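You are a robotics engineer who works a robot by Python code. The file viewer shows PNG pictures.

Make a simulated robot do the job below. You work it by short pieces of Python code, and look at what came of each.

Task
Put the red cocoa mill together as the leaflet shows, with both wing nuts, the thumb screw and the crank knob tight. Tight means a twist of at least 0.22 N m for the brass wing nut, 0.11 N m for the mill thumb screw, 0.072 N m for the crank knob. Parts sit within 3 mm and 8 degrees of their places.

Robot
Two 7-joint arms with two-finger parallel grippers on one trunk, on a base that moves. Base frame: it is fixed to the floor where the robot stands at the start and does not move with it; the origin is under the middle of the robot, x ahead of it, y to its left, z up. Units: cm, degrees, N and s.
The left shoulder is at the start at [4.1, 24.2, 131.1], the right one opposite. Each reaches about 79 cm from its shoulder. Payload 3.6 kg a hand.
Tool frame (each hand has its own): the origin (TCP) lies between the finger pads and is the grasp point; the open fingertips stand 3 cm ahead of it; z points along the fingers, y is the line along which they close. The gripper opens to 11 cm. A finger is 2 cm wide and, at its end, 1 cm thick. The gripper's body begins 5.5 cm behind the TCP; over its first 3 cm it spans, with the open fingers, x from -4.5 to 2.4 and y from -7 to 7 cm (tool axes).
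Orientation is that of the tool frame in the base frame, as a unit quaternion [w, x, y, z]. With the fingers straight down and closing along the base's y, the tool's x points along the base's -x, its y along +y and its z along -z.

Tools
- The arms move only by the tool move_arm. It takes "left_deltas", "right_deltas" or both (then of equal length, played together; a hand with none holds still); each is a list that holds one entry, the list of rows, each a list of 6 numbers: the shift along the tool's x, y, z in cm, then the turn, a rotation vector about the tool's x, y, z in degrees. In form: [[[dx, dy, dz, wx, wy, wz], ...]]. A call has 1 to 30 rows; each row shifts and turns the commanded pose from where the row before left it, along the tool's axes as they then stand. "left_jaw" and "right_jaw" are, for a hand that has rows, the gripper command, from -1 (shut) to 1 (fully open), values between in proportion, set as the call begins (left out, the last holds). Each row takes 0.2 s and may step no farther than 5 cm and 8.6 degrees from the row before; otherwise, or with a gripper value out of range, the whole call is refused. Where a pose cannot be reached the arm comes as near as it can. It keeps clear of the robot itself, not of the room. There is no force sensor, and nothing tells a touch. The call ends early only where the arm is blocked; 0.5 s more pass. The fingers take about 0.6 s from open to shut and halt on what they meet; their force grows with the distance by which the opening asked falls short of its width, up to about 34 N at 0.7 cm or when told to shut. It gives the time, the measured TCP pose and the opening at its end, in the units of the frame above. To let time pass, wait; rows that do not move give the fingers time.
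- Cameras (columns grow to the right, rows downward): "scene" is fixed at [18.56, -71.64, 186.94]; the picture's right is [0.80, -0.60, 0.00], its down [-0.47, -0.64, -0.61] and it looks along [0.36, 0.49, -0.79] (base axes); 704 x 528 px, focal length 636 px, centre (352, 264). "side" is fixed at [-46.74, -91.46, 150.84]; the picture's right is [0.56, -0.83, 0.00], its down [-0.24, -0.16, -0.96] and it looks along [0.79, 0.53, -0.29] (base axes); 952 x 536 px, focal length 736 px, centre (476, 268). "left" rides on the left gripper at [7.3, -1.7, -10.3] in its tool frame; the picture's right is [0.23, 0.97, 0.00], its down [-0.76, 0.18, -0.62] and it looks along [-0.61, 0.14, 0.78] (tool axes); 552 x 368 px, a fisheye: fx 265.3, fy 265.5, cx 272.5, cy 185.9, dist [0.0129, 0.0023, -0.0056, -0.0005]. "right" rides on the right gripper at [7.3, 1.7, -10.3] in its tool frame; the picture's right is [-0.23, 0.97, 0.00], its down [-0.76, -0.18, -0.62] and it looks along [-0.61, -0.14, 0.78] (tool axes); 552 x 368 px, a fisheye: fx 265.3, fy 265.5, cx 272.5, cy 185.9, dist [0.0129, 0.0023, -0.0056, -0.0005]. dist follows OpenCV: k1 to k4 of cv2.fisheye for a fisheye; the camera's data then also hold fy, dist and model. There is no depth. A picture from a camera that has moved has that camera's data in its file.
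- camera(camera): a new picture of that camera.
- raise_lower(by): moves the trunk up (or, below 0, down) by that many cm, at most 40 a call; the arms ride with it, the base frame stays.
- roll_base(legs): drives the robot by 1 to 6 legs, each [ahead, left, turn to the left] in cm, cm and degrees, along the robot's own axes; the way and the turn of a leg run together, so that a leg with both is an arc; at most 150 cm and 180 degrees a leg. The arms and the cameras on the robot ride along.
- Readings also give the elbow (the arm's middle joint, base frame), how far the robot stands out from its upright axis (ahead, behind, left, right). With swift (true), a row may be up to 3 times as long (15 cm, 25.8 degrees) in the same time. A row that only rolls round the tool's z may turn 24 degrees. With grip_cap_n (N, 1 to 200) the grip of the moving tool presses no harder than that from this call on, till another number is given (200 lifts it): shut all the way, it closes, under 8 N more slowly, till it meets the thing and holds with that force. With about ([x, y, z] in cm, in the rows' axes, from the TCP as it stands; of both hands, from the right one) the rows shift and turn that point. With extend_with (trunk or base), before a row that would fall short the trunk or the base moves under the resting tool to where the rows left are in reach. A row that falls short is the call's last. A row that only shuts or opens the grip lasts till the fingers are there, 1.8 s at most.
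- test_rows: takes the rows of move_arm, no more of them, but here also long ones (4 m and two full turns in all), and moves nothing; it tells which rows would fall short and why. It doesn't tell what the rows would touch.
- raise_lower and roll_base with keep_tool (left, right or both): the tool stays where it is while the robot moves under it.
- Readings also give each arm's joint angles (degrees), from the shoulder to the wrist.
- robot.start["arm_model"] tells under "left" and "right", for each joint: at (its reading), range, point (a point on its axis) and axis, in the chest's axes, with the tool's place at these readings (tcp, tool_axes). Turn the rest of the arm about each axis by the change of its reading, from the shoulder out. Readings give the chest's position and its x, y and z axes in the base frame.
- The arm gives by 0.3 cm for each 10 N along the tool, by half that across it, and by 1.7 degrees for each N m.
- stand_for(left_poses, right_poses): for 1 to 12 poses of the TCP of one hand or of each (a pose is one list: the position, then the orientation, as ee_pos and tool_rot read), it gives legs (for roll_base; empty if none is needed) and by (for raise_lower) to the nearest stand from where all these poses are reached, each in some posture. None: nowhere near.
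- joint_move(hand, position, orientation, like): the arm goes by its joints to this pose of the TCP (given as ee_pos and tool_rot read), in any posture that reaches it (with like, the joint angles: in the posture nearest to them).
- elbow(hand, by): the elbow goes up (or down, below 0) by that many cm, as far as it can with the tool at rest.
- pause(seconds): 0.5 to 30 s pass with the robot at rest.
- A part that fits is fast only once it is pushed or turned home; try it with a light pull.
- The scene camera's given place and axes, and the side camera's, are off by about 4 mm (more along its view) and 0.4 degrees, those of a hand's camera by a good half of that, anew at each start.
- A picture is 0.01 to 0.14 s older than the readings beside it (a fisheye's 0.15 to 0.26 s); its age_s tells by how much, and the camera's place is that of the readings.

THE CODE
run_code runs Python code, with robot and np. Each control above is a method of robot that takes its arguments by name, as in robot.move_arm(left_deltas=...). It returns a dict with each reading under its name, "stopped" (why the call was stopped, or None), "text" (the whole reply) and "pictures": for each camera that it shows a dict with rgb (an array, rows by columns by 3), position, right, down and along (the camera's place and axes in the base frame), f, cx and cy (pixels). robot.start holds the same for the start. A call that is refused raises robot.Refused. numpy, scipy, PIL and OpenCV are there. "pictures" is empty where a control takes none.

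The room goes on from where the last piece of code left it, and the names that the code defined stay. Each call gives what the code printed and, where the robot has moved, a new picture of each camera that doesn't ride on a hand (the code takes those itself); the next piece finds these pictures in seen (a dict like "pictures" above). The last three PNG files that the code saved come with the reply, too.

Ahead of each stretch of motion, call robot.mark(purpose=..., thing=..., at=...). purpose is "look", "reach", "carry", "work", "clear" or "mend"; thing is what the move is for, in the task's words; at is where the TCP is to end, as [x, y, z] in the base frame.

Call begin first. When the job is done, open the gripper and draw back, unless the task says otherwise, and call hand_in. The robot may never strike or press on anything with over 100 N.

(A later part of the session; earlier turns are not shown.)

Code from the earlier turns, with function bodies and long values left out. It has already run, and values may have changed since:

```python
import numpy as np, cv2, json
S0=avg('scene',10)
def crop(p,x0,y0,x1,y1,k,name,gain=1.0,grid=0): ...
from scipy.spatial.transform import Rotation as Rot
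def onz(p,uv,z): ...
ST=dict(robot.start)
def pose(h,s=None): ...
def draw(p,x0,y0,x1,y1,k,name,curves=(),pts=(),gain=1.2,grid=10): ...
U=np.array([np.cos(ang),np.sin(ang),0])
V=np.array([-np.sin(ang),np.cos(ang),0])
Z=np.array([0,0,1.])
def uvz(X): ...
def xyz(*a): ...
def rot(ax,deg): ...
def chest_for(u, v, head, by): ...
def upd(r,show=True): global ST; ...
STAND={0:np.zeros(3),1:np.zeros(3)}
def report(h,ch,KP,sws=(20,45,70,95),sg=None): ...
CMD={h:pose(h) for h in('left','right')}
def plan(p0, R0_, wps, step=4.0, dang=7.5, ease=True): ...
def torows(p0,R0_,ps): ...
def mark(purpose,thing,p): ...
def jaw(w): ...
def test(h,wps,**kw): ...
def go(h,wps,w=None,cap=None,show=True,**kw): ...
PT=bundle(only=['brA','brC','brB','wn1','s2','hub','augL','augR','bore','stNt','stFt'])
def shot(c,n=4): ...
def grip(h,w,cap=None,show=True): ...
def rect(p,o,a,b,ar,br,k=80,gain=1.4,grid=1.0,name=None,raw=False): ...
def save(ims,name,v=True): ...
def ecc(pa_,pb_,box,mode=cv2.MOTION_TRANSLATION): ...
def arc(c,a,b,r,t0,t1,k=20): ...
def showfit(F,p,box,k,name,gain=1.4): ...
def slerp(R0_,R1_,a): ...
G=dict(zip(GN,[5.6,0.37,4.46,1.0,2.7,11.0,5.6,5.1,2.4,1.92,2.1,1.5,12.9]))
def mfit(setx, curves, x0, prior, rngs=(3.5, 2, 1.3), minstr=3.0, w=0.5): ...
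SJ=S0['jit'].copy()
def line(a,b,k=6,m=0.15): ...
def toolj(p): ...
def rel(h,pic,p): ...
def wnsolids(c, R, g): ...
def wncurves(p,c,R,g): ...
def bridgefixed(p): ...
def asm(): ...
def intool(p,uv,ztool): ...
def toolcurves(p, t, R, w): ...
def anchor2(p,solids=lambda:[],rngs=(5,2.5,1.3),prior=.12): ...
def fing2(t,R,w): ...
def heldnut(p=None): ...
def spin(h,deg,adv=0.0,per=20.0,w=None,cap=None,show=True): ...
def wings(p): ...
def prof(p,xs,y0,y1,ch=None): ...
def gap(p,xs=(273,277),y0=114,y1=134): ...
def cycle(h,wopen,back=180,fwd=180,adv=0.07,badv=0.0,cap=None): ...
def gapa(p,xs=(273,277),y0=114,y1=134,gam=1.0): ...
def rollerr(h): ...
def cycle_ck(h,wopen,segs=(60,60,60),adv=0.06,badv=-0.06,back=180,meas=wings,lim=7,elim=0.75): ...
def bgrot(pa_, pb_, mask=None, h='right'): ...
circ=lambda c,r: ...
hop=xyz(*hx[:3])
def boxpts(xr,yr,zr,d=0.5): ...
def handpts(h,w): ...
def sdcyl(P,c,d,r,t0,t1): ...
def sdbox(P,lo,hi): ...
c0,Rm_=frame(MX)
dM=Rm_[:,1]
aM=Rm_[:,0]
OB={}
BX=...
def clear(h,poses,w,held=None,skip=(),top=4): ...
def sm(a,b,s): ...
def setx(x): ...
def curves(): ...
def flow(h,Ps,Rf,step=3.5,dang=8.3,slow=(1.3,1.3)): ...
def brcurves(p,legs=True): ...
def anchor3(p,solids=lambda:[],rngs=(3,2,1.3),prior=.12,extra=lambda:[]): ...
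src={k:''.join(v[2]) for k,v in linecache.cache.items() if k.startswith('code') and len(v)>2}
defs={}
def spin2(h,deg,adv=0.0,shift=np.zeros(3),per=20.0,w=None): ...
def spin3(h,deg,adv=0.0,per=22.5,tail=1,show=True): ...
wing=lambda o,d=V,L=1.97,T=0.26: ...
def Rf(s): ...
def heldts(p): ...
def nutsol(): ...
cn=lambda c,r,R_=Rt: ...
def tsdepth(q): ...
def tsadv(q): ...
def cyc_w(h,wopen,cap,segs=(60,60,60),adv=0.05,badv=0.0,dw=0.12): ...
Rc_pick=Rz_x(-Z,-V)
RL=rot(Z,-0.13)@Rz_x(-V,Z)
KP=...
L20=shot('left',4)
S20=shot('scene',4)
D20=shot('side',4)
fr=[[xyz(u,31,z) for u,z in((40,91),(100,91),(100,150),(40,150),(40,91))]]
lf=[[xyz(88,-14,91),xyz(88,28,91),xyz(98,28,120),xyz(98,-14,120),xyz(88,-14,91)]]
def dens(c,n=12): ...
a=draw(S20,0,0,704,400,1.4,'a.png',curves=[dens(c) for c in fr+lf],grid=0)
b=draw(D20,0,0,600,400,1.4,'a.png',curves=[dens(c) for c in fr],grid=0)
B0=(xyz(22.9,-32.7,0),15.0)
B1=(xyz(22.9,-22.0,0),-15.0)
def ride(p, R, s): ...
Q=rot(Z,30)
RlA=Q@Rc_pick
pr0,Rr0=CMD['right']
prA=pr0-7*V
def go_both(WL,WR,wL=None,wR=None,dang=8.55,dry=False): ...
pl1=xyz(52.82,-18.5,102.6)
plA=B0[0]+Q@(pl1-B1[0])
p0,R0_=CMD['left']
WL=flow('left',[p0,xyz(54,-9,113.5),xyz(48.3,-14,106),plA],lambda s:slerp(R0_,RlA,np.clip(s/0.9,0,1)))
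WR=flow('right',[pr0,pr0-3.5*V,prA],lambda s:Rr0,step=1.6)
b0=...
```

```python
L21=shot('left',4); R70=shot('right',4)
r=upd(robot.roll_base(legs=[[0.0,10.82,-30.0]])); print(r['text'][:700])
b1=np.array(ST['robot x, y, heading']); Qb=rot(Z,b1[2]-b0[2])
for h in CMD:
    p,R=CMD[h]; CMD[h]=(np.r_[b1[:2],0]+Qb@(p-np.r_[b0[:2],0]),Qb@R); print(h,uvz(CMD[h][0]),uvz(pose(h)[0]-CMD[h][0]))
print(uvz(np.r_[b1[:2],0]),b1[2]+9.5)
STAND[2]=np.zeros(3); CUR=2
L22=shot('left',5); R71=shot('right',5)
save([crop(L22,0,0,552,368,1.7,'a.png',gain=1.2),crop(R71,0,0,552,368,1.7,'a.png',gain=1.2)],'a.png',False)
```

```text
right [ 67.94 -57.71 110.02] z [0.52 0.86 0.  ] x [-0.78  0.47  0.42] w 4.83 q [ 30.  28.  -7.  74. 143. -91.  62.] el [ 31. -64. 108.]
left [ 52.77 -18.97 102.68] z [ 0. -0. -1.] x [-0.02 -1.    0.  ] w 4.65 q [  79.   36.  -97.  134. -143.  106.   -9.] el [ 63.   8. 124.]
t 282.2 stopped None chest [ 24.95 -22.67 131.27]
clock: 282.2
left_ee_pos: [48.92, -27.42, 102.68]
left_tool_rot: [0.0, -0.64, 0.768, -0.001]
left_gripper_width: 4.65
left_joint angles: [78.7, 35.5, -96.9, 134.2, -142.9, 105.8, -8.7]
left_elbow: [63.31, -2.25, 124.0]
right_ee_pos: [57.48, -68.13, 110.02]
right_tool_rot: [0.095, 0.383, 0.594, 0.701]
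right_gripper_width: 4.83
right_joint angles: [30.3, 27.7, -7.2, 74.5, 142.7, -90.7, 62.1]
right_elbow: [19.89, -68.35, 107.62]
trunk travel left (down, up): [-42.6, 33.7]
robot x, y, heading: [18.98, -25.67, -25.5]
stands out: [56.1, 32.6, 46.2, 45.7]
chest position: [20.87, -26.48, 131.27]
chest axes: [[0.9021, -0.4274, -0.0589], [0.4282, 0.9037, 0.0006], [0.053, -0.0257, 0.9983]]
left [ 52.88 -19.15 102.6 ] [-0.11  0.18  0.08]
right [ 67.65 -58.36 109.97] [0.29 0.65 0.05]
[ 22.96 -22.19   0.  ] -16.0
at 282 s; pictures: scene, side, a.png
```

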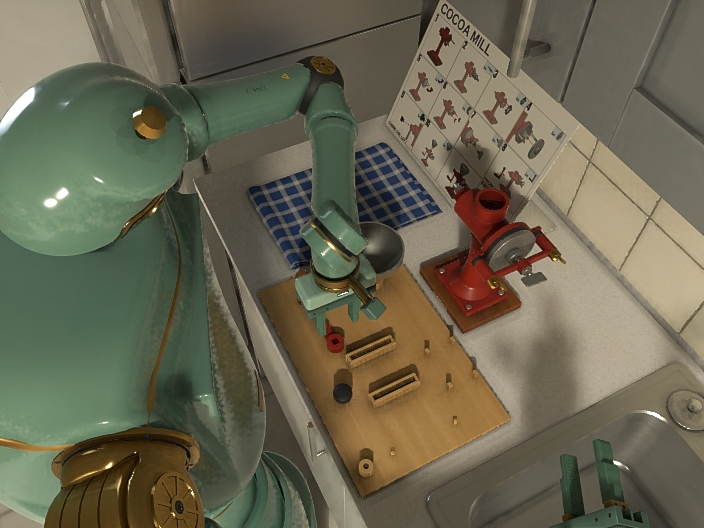

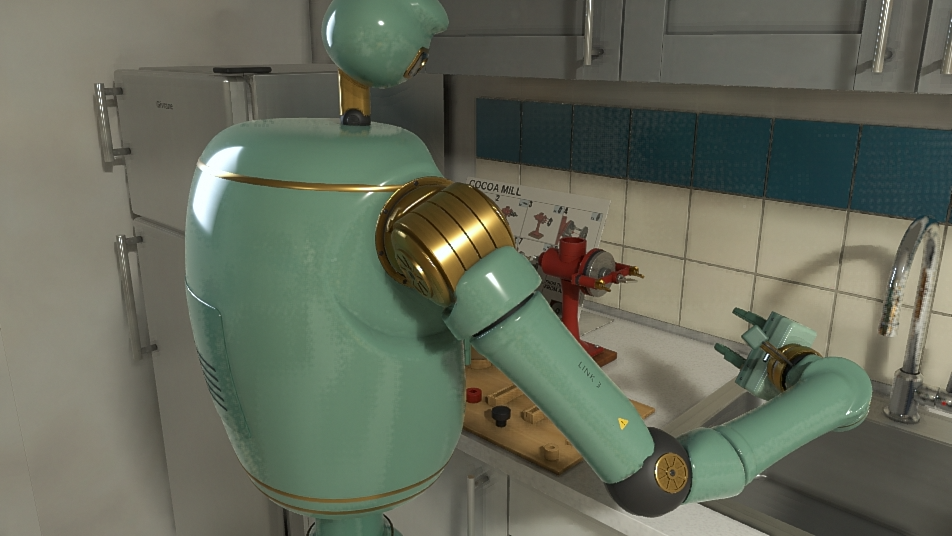

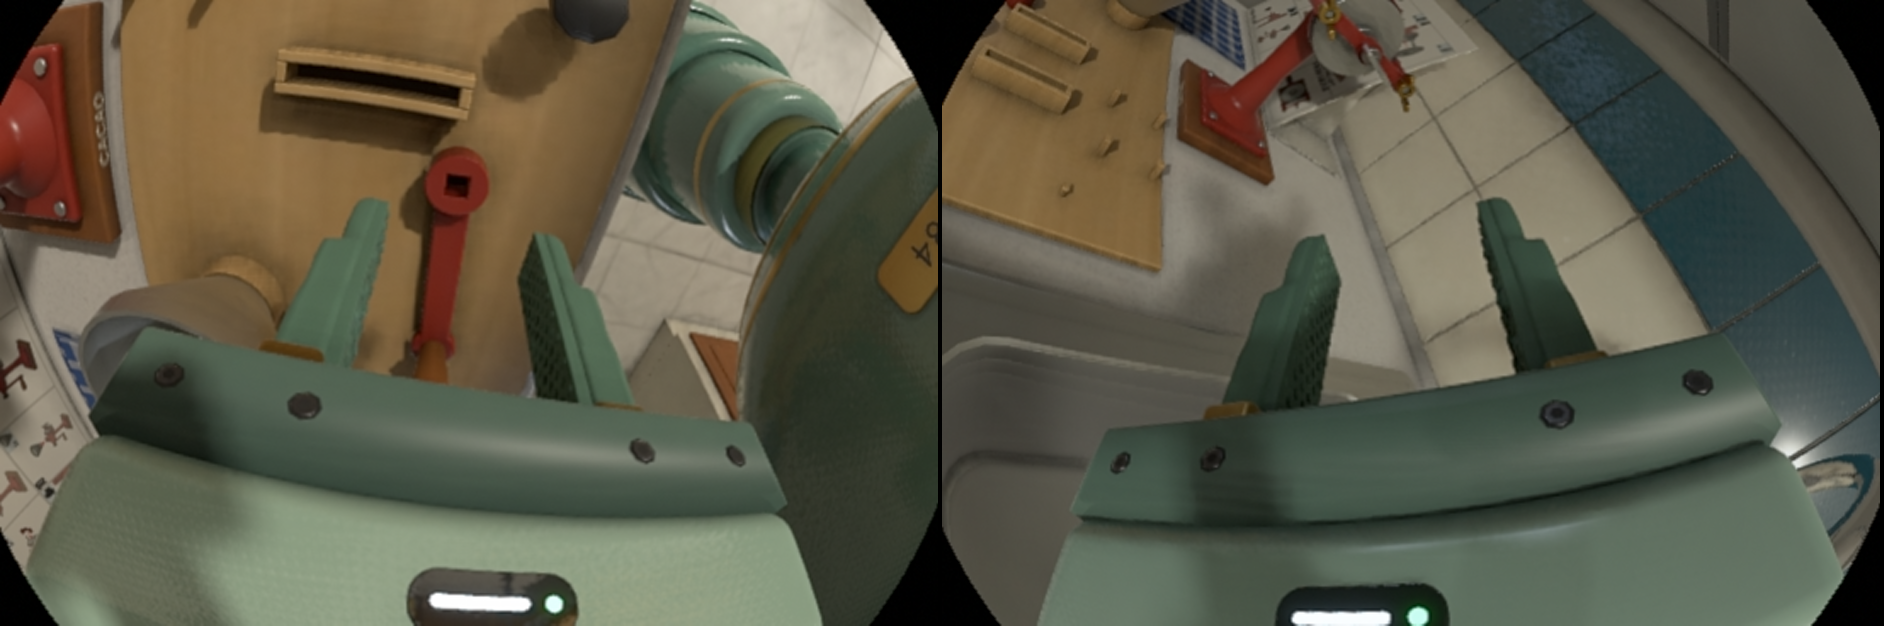

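```python
for h,pic in(('left',L21),('right',R70)):
    pa,Ra=pose(h,pic['st']); pb,Rb=pose(h); print(h,np.degrees(Rot.from_matrix(Rb@Ra.T).as_rotvec()).round(2))
S22=shot('scene',6); S22['jit']=SJ.copy(); D22=shot('side',6)
pts=[PT[k] for k in('s1','s2','s3','crH','knob','bd1','bd2')]
a=draw(L22,0,0,400,200,4,'a.png',pts=pts,curves=[circ(PT['crH'],1.4),circ(PT['knob'],1.6),circ(hop,5.95)],grid=20)
b=draw(R71,0,0,400,200,4,'b.png',pts=pts+[c0+5.6*aM-5.3*dM,c0-5.6*aM-5.3*dM],curves=[arc(c0-1.55*dM,aM,Z,4.31,0,360,40)[0]],grid=20)
```

```text
left [  0.02  -0.02 -30.66]
right [  0.07  -0.01 -30.73]
at 282 s; pictures: a.png, b.png
```

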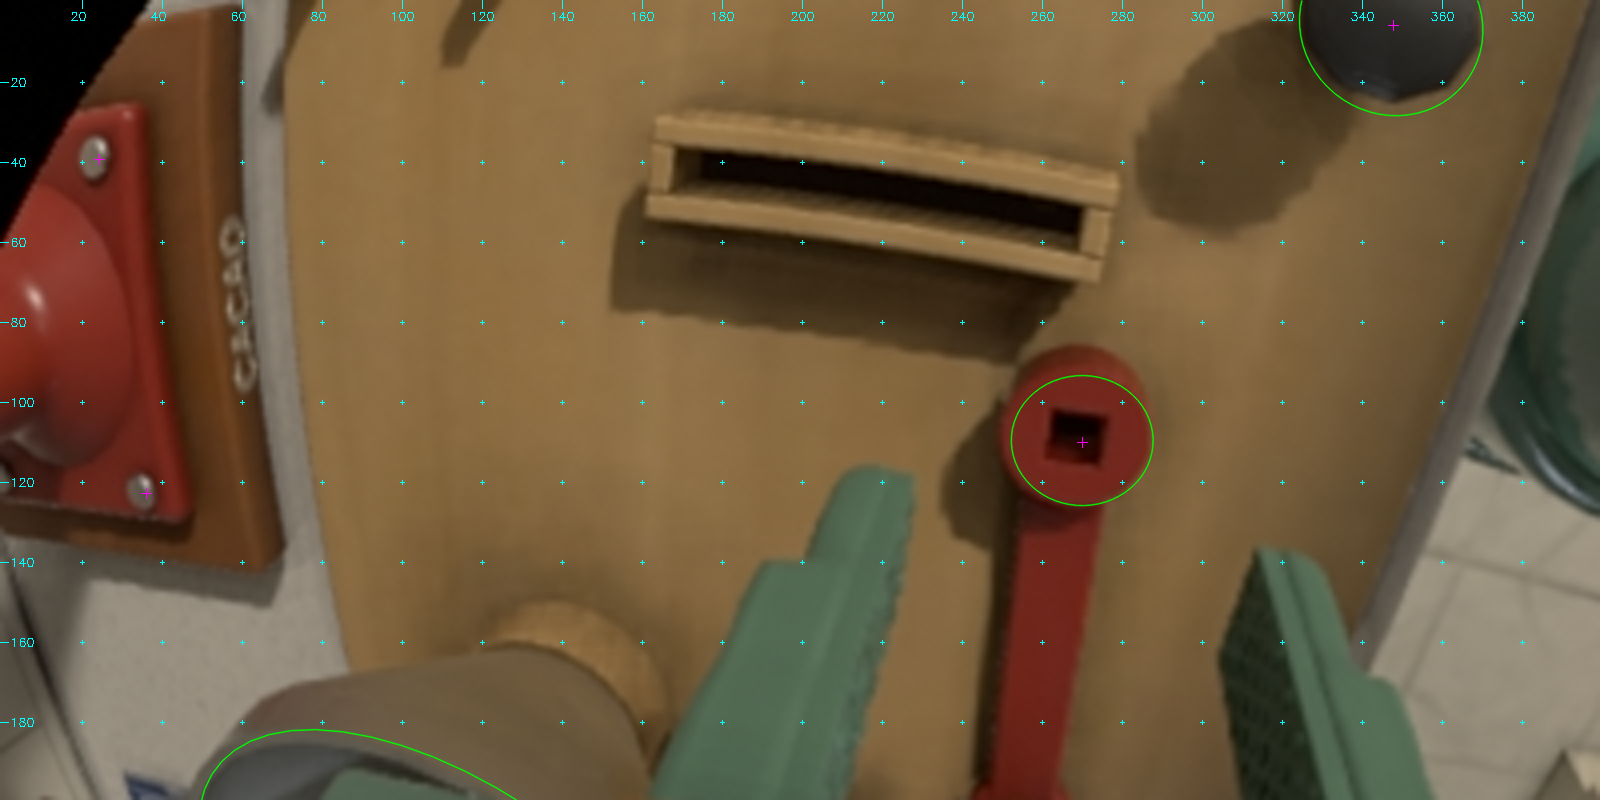

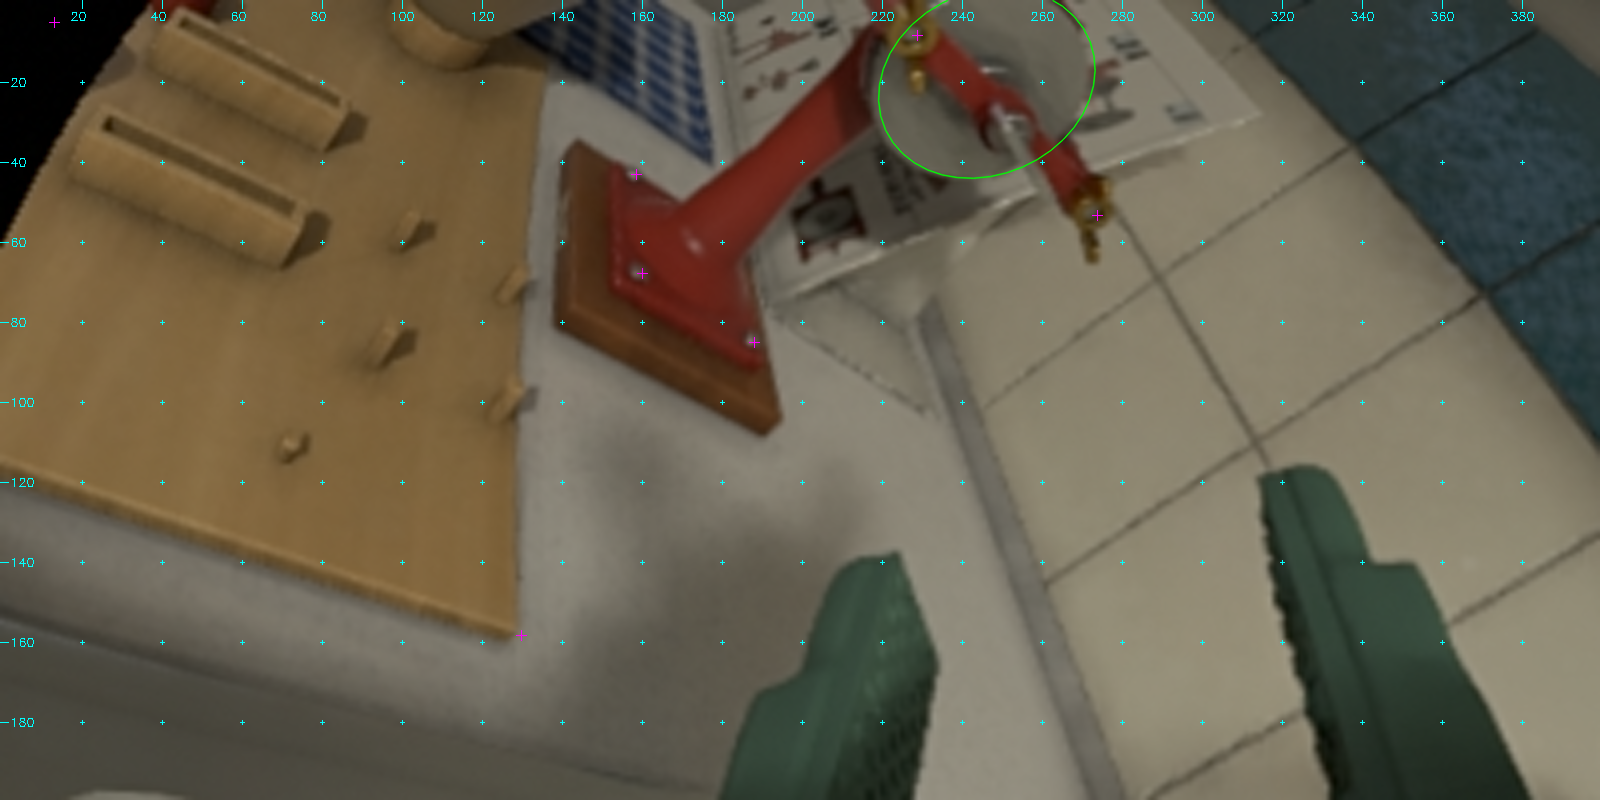

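```python
CMD['left']=(0.5*(CMD['left'][0]+pose('left')[0]),rot(Z,0.1)@CMD['left'][1]); CMD['right']=(pose('right')[0],rot(Z,0.1)@CMD['right'][1])
L22['jit']=np.zeros(6)
o=onz(L22,np.array([268.6,108.7]),93.37); print(uvz(o))
a=rect(L22,o,U,V,(-2.5,2.5),(-2.5,4),k=130,grid=0.5,gain=1.5)
b=rect(L22,o-1.0*Z,U,V,(-4,3),(-2.5,14),k=52,grid=1,gain=1.5)
c=rect(S0,o-1.0*Z,U,V,(-4,3),(-2.5,14),k=52,grid=1,gain=1.3)
save([a,b,c],'a.png',False)
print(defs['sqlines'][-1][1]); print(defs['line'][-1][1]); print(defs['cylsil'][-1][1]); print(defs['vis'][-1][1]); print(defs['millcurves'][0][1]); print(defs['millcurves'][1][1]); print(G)
```

```text
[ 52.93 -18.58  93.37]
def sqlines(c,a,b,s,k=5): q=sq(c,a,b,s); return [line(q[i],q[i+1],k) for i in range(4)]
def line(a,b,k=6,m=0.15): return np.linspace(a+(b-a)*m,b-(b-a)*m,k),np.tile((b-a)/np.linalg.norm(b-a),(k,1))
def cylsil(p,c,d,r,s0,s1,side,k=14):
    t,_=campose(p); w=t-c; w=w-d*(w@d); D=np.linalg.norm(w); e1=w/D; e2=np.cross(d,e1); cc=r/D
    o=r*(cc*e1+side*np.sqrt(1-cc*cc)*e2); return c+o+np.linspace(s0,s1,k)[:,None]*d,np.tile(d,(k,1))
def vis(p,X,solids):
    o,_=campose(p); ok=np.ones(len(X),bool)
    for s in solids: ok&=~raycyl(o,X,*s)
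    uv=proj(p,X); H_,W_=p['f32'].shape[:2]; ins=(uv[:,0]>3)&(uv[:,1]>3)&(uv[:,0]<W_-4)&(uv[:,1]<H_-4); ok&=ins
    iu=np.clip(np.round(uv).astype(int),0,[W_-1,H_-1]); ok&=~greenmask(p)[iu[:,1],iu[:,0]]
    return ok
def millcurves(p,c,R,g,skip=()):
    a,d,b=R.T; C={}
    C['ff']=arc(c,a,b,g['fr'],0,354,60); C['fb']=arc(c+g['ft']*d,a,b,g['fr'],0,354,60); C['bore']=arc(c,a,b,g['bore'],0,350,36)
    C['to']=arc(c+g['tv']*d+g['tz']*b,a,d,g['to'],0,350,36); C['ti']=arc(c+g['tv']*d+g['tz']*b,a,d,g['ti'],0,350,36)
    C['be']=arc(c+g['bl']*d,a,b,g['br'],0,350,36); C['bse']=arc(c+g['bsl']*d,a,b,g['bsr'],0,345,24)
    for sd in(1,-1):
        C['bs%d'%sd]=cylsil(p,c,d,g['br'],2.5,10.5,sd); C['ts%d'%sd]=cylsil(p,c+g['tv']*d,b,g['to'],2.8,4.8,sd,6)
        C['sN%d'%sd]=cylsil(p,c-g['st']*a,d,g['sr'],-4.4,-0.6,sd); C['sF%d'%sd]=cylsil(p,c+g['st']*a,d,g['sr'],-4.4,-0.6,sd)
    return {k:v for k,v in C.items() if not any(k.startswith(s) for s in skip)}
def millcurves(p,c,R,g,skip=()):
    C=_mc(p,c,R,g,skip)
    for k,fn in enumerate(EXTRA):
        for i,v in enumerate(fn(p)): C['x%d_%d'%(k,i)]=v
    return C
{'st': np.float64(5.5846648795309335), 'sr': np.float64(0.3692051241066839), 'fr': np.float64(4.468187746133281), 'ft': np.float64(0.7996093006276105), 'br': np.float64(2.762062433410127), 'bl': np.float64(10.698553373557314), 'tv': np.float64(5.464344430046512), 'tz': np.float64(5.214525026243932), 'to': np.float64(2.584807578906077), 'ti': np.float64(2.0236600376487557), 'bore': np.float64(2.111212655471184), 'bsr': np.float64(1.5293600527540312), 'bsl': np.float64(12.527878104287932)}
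at 282 s; pictures: a.png
```

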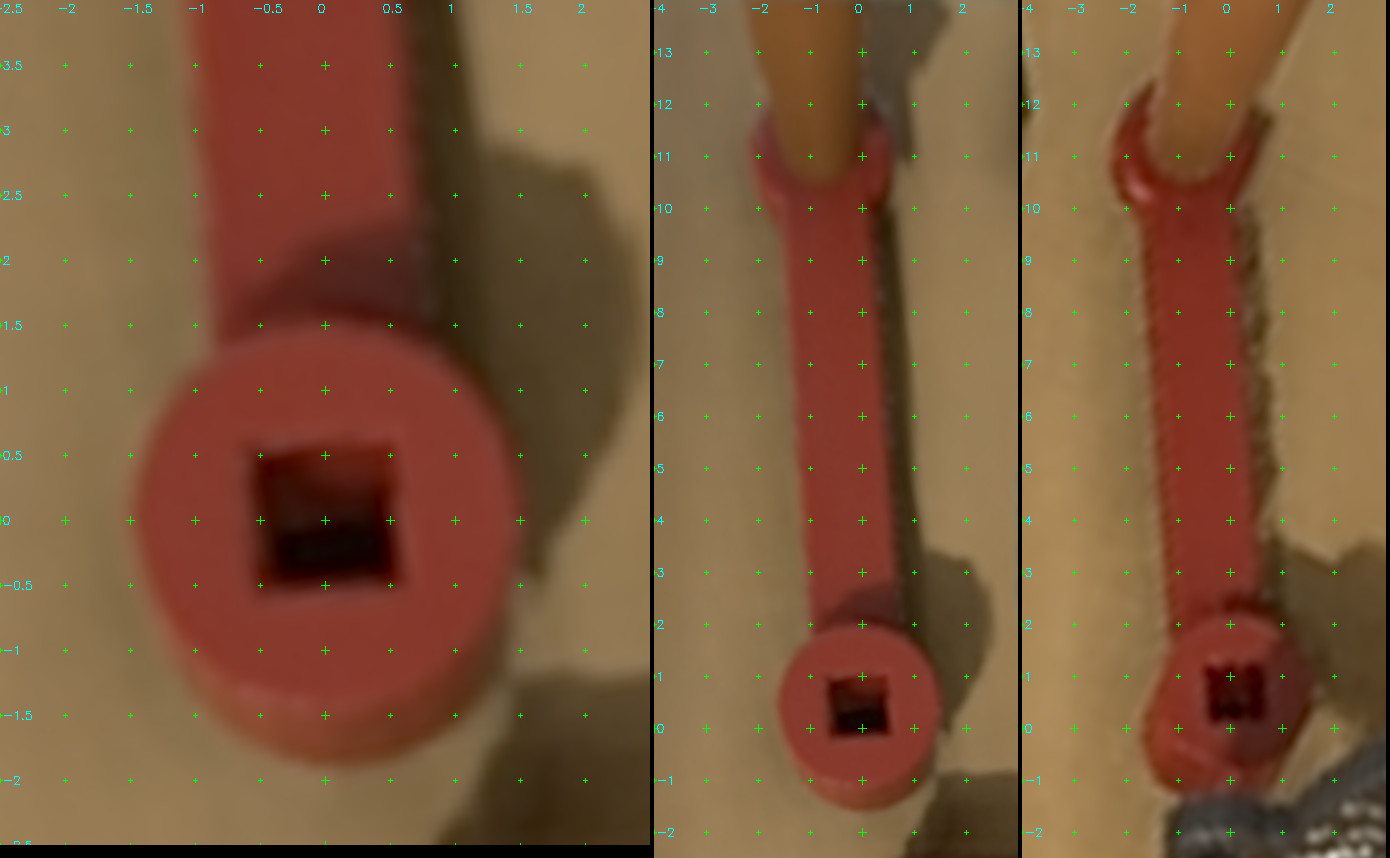

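```python
hubc=o+0.01*U; t,Rt=toolj(L22); p,R=CMD['left']
print(uvz(t),uvz(p),np.degrees(Rot.from_matrix(Rt@R.T).as_rotvec()))
Rpk=rot(Z,4.2)@Rc_pick
pg=rel('left',L22,hubc+(2.87-1.22)*Z); print(uvz(pg))
W=flow('left',[p,pg+3.2*Z,pg],lambda s:slerp(R,Rpk,np.clip(s/0.55,0,1)),slow=(1.5,0.8)); print(len(W),clear('left',W,4.65,skip=('crank',),top=3))
go('left',W+[W[-1]],dang=8.55)
L23=shot('left',5); L23['jit']=np.zeros(6); t,Rt=toolj(L23); print(uvz(t))
a=rect(L23,t+1.65*Rt[:,2],Rt[:,1],Rt[:,0],(-3,3),(-4,2.5),k=130,grid=0.5,gain=1.5)
D23=shot('side',6); b=crop(D23,450,350,520,430,10,'a.png',gain=1.3)
save([a,b],'a.png',False)
```

```text
[ 53.02 -19.14 102.7 ] [ 52.83 -19.06 102.64] [-0.18  0.01 -0.23]
[ 52.8  -18.6   94.92]
4 [((0.32, 3), ('finger', 'board')), ((1.02, 3), ('finger', 'counter')), ((2.07, 2), ('finger', 'racks'))]
left t 283.9 [ 52.98 -18.35  95.05] err [0.18 0.25 0.13] [ 0.    0.   -0.38] w 4.65 q [  69.   36. -102.  127. -152.   98.   -4.] el [ 61.   9. 120.]
[ 53.13 -18.45  95.07]
at 284 s; pictures: scene, side, a.png
```

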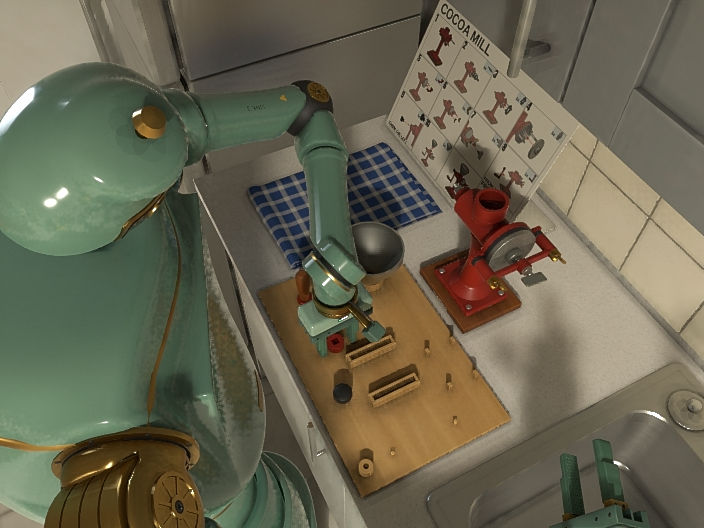

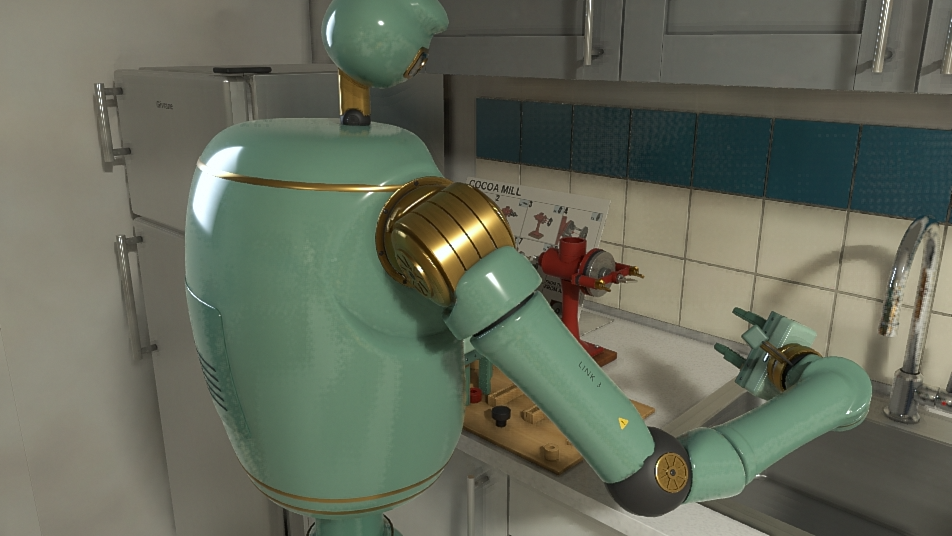

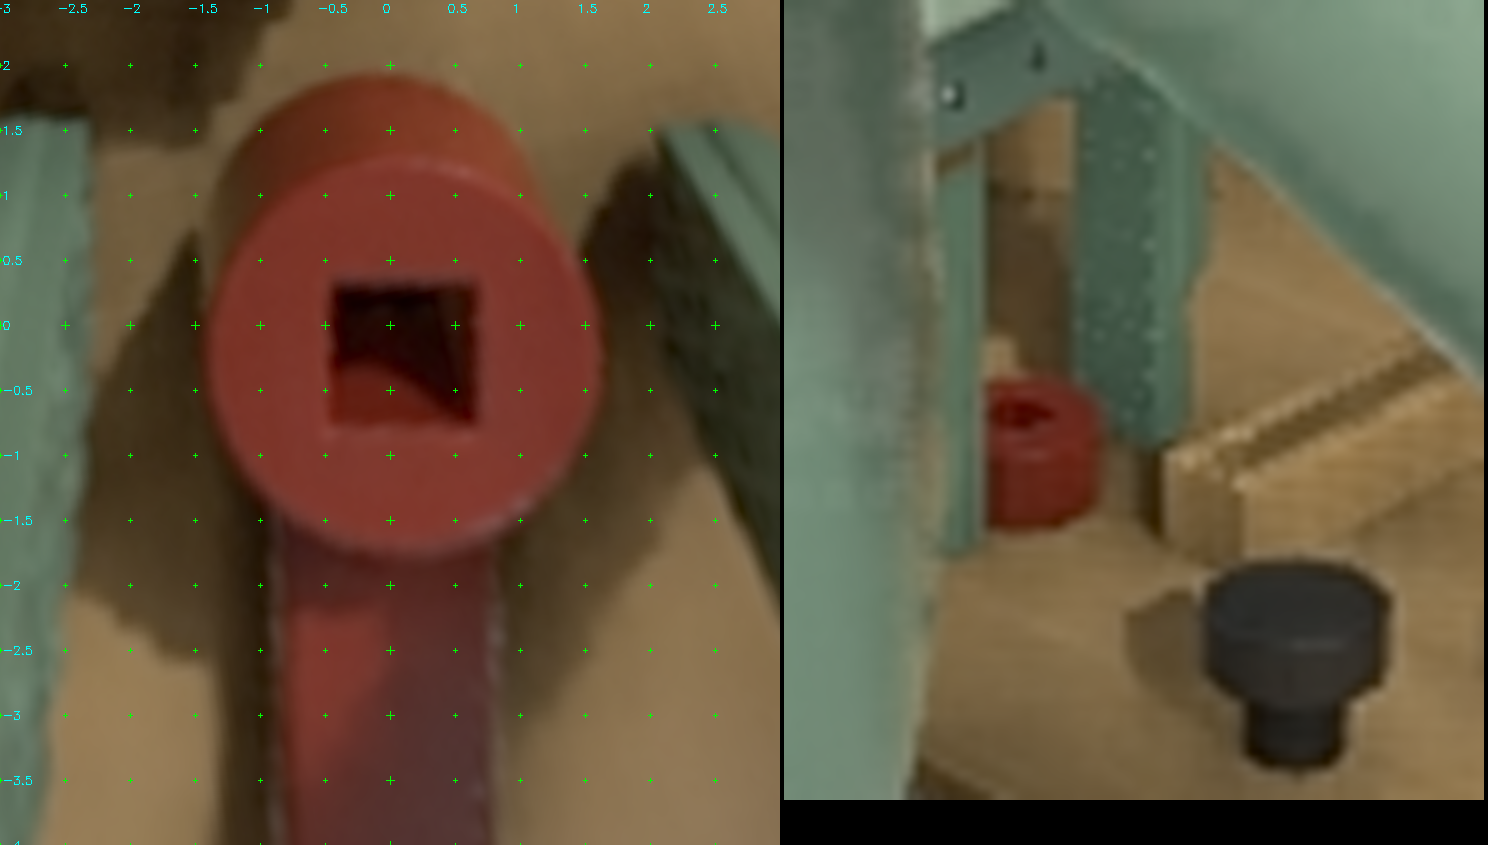

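```python
p,R=CMD['left']
go('left',[(p+R@np.array([-0.15,0.09,0.0]),R)])
grip('left',0)
L24=shot('left',6); L24['jit']=np.zeros(6); t,Rt=toolj(L24); print(uvz(t))
a=rect(L24,t+1.6*Rt[:,2],Rt[:,1],Rt[:,0],(-3,3),(-4,2.5),k=130,grid=0.5,gain=1.5,name='a.png')
```

```text
left t 284.4 [ 52.86 -18.38  95.07] err [0.16 0.08 0.15] [ 0.    0.   -0.38] w 4.65 q [  69.   36. -102.  128. -152.   98.   -4.] el [ 61.   9. 120.]
grip 2.92 [ 52.86 -18.38  95.03] None t 285.2
[ 53.04 -18.4   94.88]
at 285 s; pictures: scene, side, a.png
```

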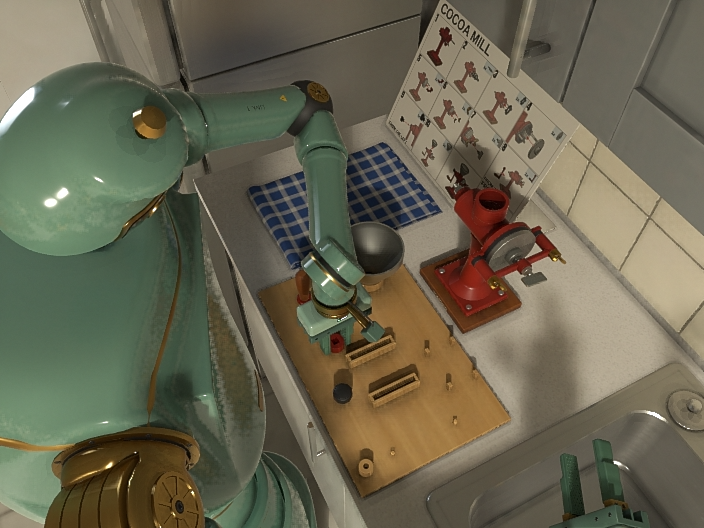

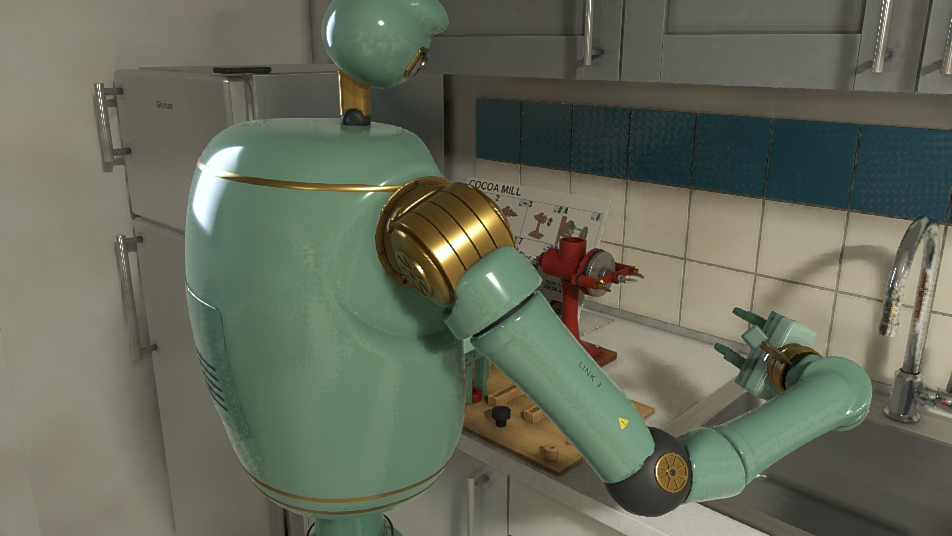

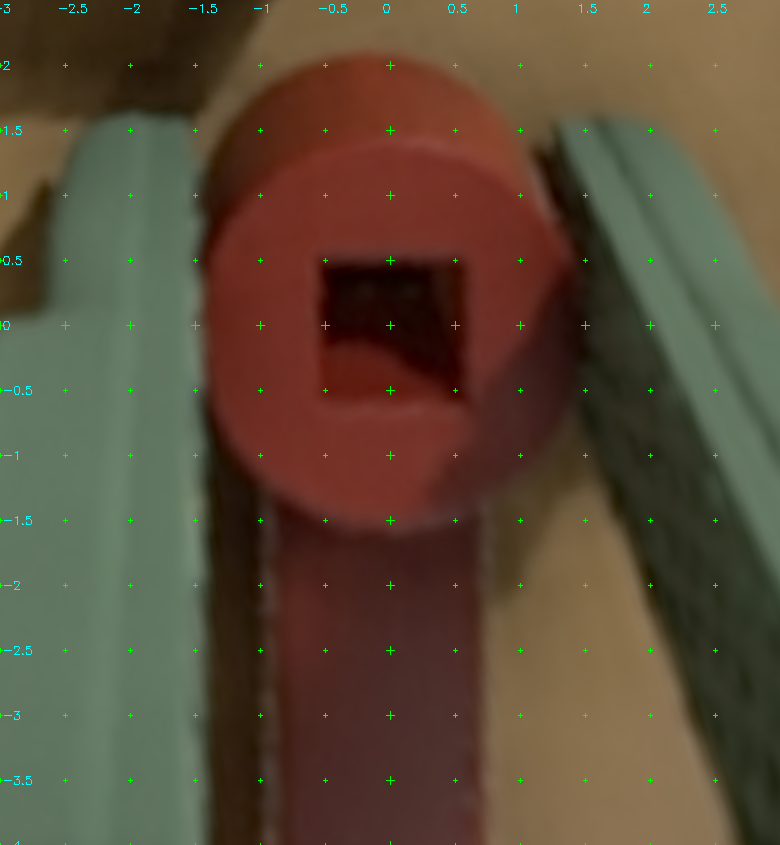

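```python
BX.pop('leaflet'); OB['leaflet']=[(xyz(88+10*s,-14,91+29*s),V,0.6,0,42) for s in np.linspace(0,1,30)]
OB.pop('crank')
def cylpts(c,r,z0,z1,d=0.5):
    a=np.linspace(0,2*np.pi,16,endpoint=False); return np.array([[c[0]+r*np.cos(t),c[1]+r*np.sin(t),z] for t in a for z in np.linspace(z0,z1,max(2,int((z1-z0)/d)+1))])
heldC=np.vstack([cylpts((0,0),1.53,1.6,3.15),boxpts((-11,0),(-.85,.85),(2.3,3.15)),cylpts((-11,0),1.35,2.2,3.15),cylpts((-11,0),1.2,-4.8,2.2)])
p0,R0_=CMD['left']
preC=c0+(15.2+1.3+3.15)*dM-0.05*Z
Ps=[p0,p0+4.5*Z+0.3*U,xyz(58,-16.5,108),xyz(66,-9,115.5),xyz(76,-3,114.5),preC+1.2*dM+0.3*Z,preC]
Rf=lambda s:slerp(R0_,RL,np.clip((s-0.3)/0.52,0,1))
W=flow('left',Ps,Rf); print(len(W)); print(clear('left',W[1:],2.9,held=heldC,top=6)); print(test('left',W,dang=8.55))
```

```text
19
[((1.2, 17), ('held', 'mill')), ((1.61, 17), ('finger', 'mill')), ((2.19, 11), ('held', 'hopper')), ((2.95, 0), ('held', 'racks')), ((3.51, 0), ('finger', 'racks')), ((4.27, 2), ('finger', 'hopper'))]
every row is in reach
at 285 s; pictures: scene, side
```

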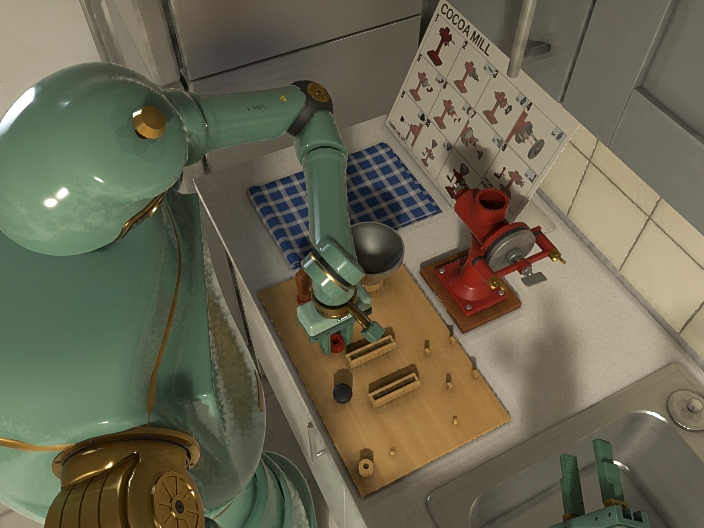

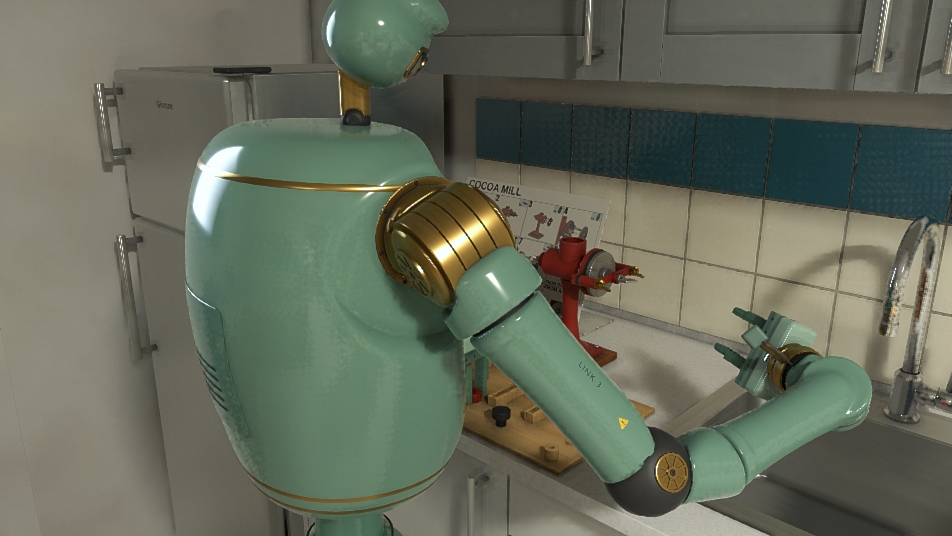

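```python
Ps=[p0,p0+4.5*Z+0.3*U,xyz(58,-16.5,108.5),xyz(66,-9,116.5),xyz(76,-3,115.5),preC+1.2*dM+0.3*Z,preC]
W=flow('left',Ps,Rf); print(clear('left',W[1:-3],2.9,held=heldC,top=2)); tx=test('left',W,dang=8.55); print(tx)
mark('carry','crank',c0+(12.55+3.15)*dM)
go('left',W[:3],dang=8.55)
L25=shot('left',5); L25['jit']=np.zeros(6)
try: e1=ecc(L24,L25,(258,135,292,175)); e2=ecc(L24,L25,(255,170,290,225)); print(e1,e2)
except Exception as e: print(e)
save([crop(q,225,100,325,240,6,'a.png',gain=1.5,grid=20) for q in (L24,L25)],'a.png',False)
```

```text
[((2.77, 2), ('held', 'hopper')), ((3.04, 0), ('held', 'racks'))]
every row is in reach
left t 286.3 [ 54.02 -18.38 102.65] err [-0.1  -0.29 -0.07] [-0.27  0.21 -0.45] w 2.92 q [  78.   38.  -96.  134. -142.  105.   -7.] el [ 62.  10. 124.]
OpenCV(4.12.0) /io/opencv/modules/video/src/ecc.cpp:589: error: (-7:Iterations do not converge) The algorithm stopped before its convergence. The correlation is going to be minimized. Images may be uncorrelated or non-overlapped in function 'findTransformECC'
at 286 s; pictures: scene, side, a.png
```

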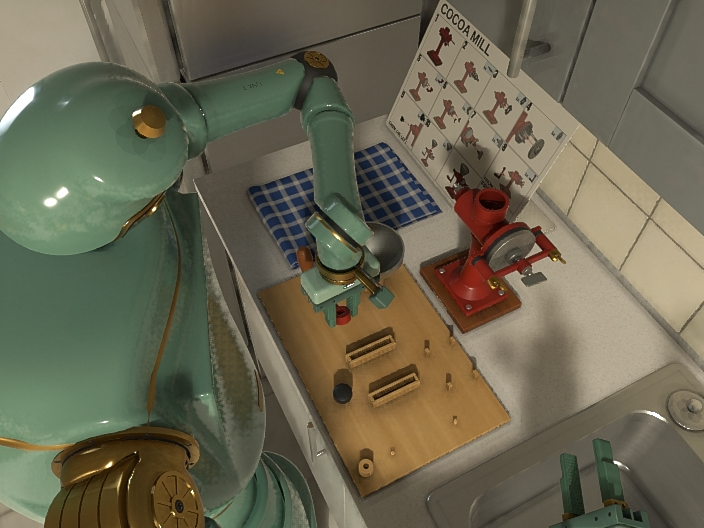

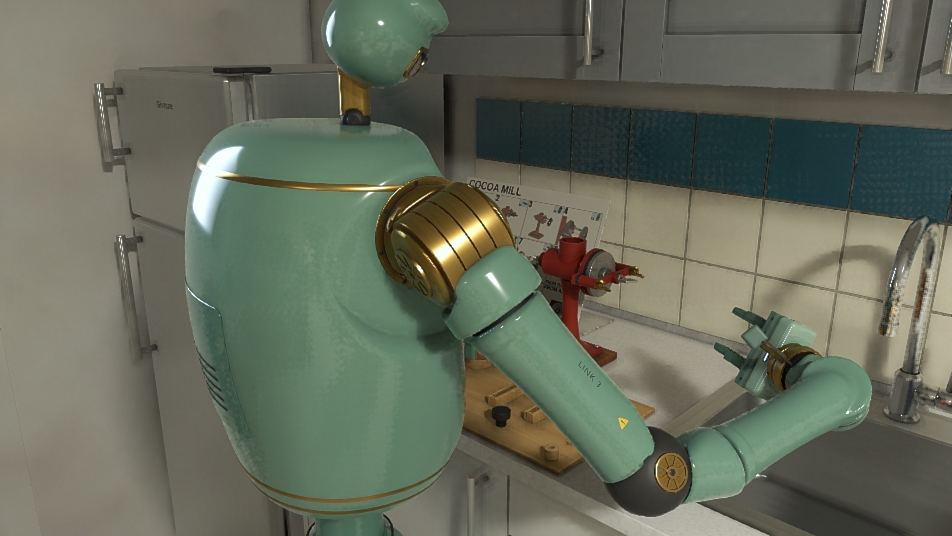

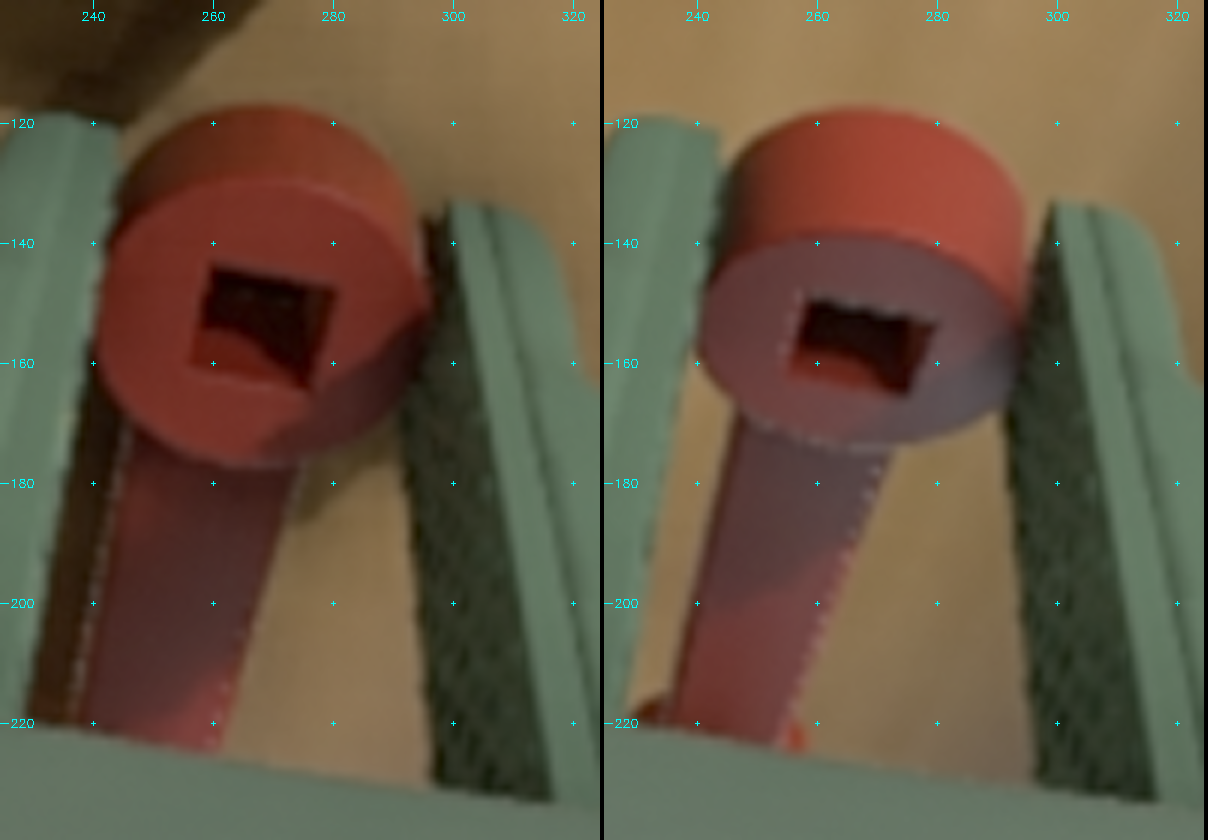

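```python
r=robot.camera(camera='left'); print(r.get('clock'))
L26=shot('left',6); L26['jit']=np.zeros(6)
CK=dict(r=1.53,h=1.5,s=0.55,w=0.85,az=0.85,L=11.0)
def ckframe(t,Rt,x):
    # x: centre of the hub's outer face in the tool (3), turns about tool x,y,z (deg); columns: away from the arm, across, hub axis inward
    return t+Rt@x[:3],Rt@Rot.from_rotvec(np.radians(x[3:6])).as_matrix()
def ckcurves(p,c,R,g):
    a,b,d=R.T; C=[arc(c,a,b,g['r'],0,350,36),arc(c+g['h']*d,a,b,g['r'],-60,60,14)]
    q=[c+g['s']*(i*a+j*b) for i,j in((1,1),(1,-1),(-1,-1),(-1,1))]; C+=[line(q[i],q[(i+1)%4],5) for i in range(4)]
    C+=[line(c+g['az']*d+sg*g['w']*b-2.2*a,c+g['az']*d+sg*g['w']*b-9.5*a,16,0) for sg in(1,-1)]
    return C
def fitck(p,x0,free=False,rngs=(4,2,1.3)):
    t,Rt=toolj(p); st={}
    def setx(x):
        g=dict(CK)
        if free: g.update(h=x[6],s=x[7],w=x[8],az=x[9])
        st['g']=g; st['f']=ckframe(t,Rt,x)
    def curves(): return [(p,X,T,[]) for X,T in ckcurves(p,*st['f'],st['g'])]
    x0=np.r_[x0,[CK[k] for k in('h','s','w','az')]] if free else np.array(x0,float)
    x,sd,F=mfit(setx,curves,x0,[.3,.1,.3,1.5,8 if not free else 0.4,2]+([.2,.1,.1,.3] if free else []),rngs); print(x,sd); return x,F
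x24,F=fitck(L24,[-0.05,0,1.62,0,0,0],True); a=showfit(F,L24,np.array([225,100,325,240]),6,'a.png')
CK.update(h=x24[6],s=x24[7],w=x24[8],az=x24[9])
x26,F=fitck(L26,[-0.25,0,1.68,0,20,0],rngs=(6,4,2,1.3)); b=showfit(F,L26,np.array([225,100,325,240]),6,'a.png')
x25,F=fitck(L25,[-0.25,0,1.68,0,20,0],rngs=(6,4,2,1.3))
save([a,b],'a.png',False)
```

```text
None
[-0.14  0.04  1.74  1.48  0.07 -0.37  1.48  0.57  0.95  1.21] [0.04 0.01 0.06 0.66 0.36 0.29 0.05 0.01 0.02 0.18]
[-0.33  0.02  1.72  0.85 18.74 -0.93] [0.03 0.01 0.05 0.55 0.44 0.22]
[-0.33  0.02  1.71  0.99 18.69 -0.98] [0.03 0.01 0.05 0.56 0.44 0.22]
at 286 s; pictures: a.png
```

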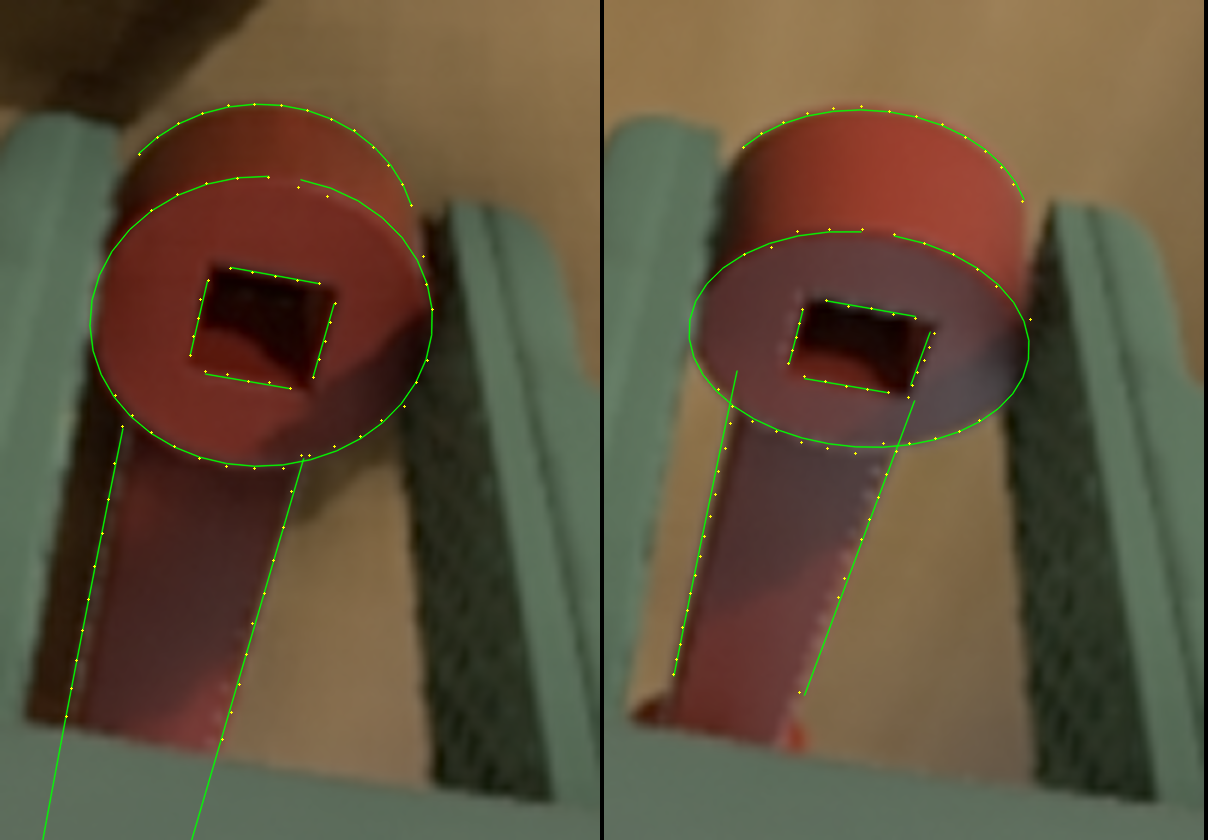

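```python
def heldck(x):
    Q_=Rot.from_rotvec(np.radians(x[3:6])).as_matrix(); return x[:3]+(heldC-[0,0,1.62])@Q_.T
def cktarget(x,depth,roll=0.0):
    # tool pose that puts the hub's inner face at 'depth' along the mill's axis
    Rc_=rot(dM,roll)@RL; Q_=Rot.from_rotvec(np.radians(x[3:6])).as_matrix(); Rt=Rc_@Q_.T
    return c0+(depth+CK['h'])*dM-Rt@x[:3],Rt
xk=np.array([-0.33,0.02,1.72,0,18.7,-0.6])
preC,RpreC=cktarget(xk,15.2+1.6)
p0,R0_=CMD['left']
Ps=[p0,xyz(56.5,-17,109),xyz(61,-12,115.5),xyz(68,-6,118),xyz(77,-2.5,115.5),preC+1.0*dM+0.6*Z,preC]
Rf=lambda s:slerp(R0_,RpreC,np.clip((s-0.1)/0.6,0,1))
W=flow('left',Ps,Rf,step=3.0); print(len(W),uvz(preC))
print(clear('left',W,2.9,held=heldck(xk),top=3)); print(clear('left',W[:-3],2.9,held=heldck(xk+[0,0,0,0,20,0]),top=3)); tx=test('left',W,dang=8.55); print(tx)
```

```text
16 [ 79.92  -4.45 110.94]
[((0.89, 3), ('held', 'hopper')), ((1.45, 15), ('held', 'mill')), ((1.72, 15), ('finger', 'mill'))]
[((-0.47, 4), ('held', 'hopper')), ((2.03, 0), ('held', 'board')), ((2.36, 12), ('held', 'mill'))]
every row is in reach
at 286 s; pictures: scene, side
```

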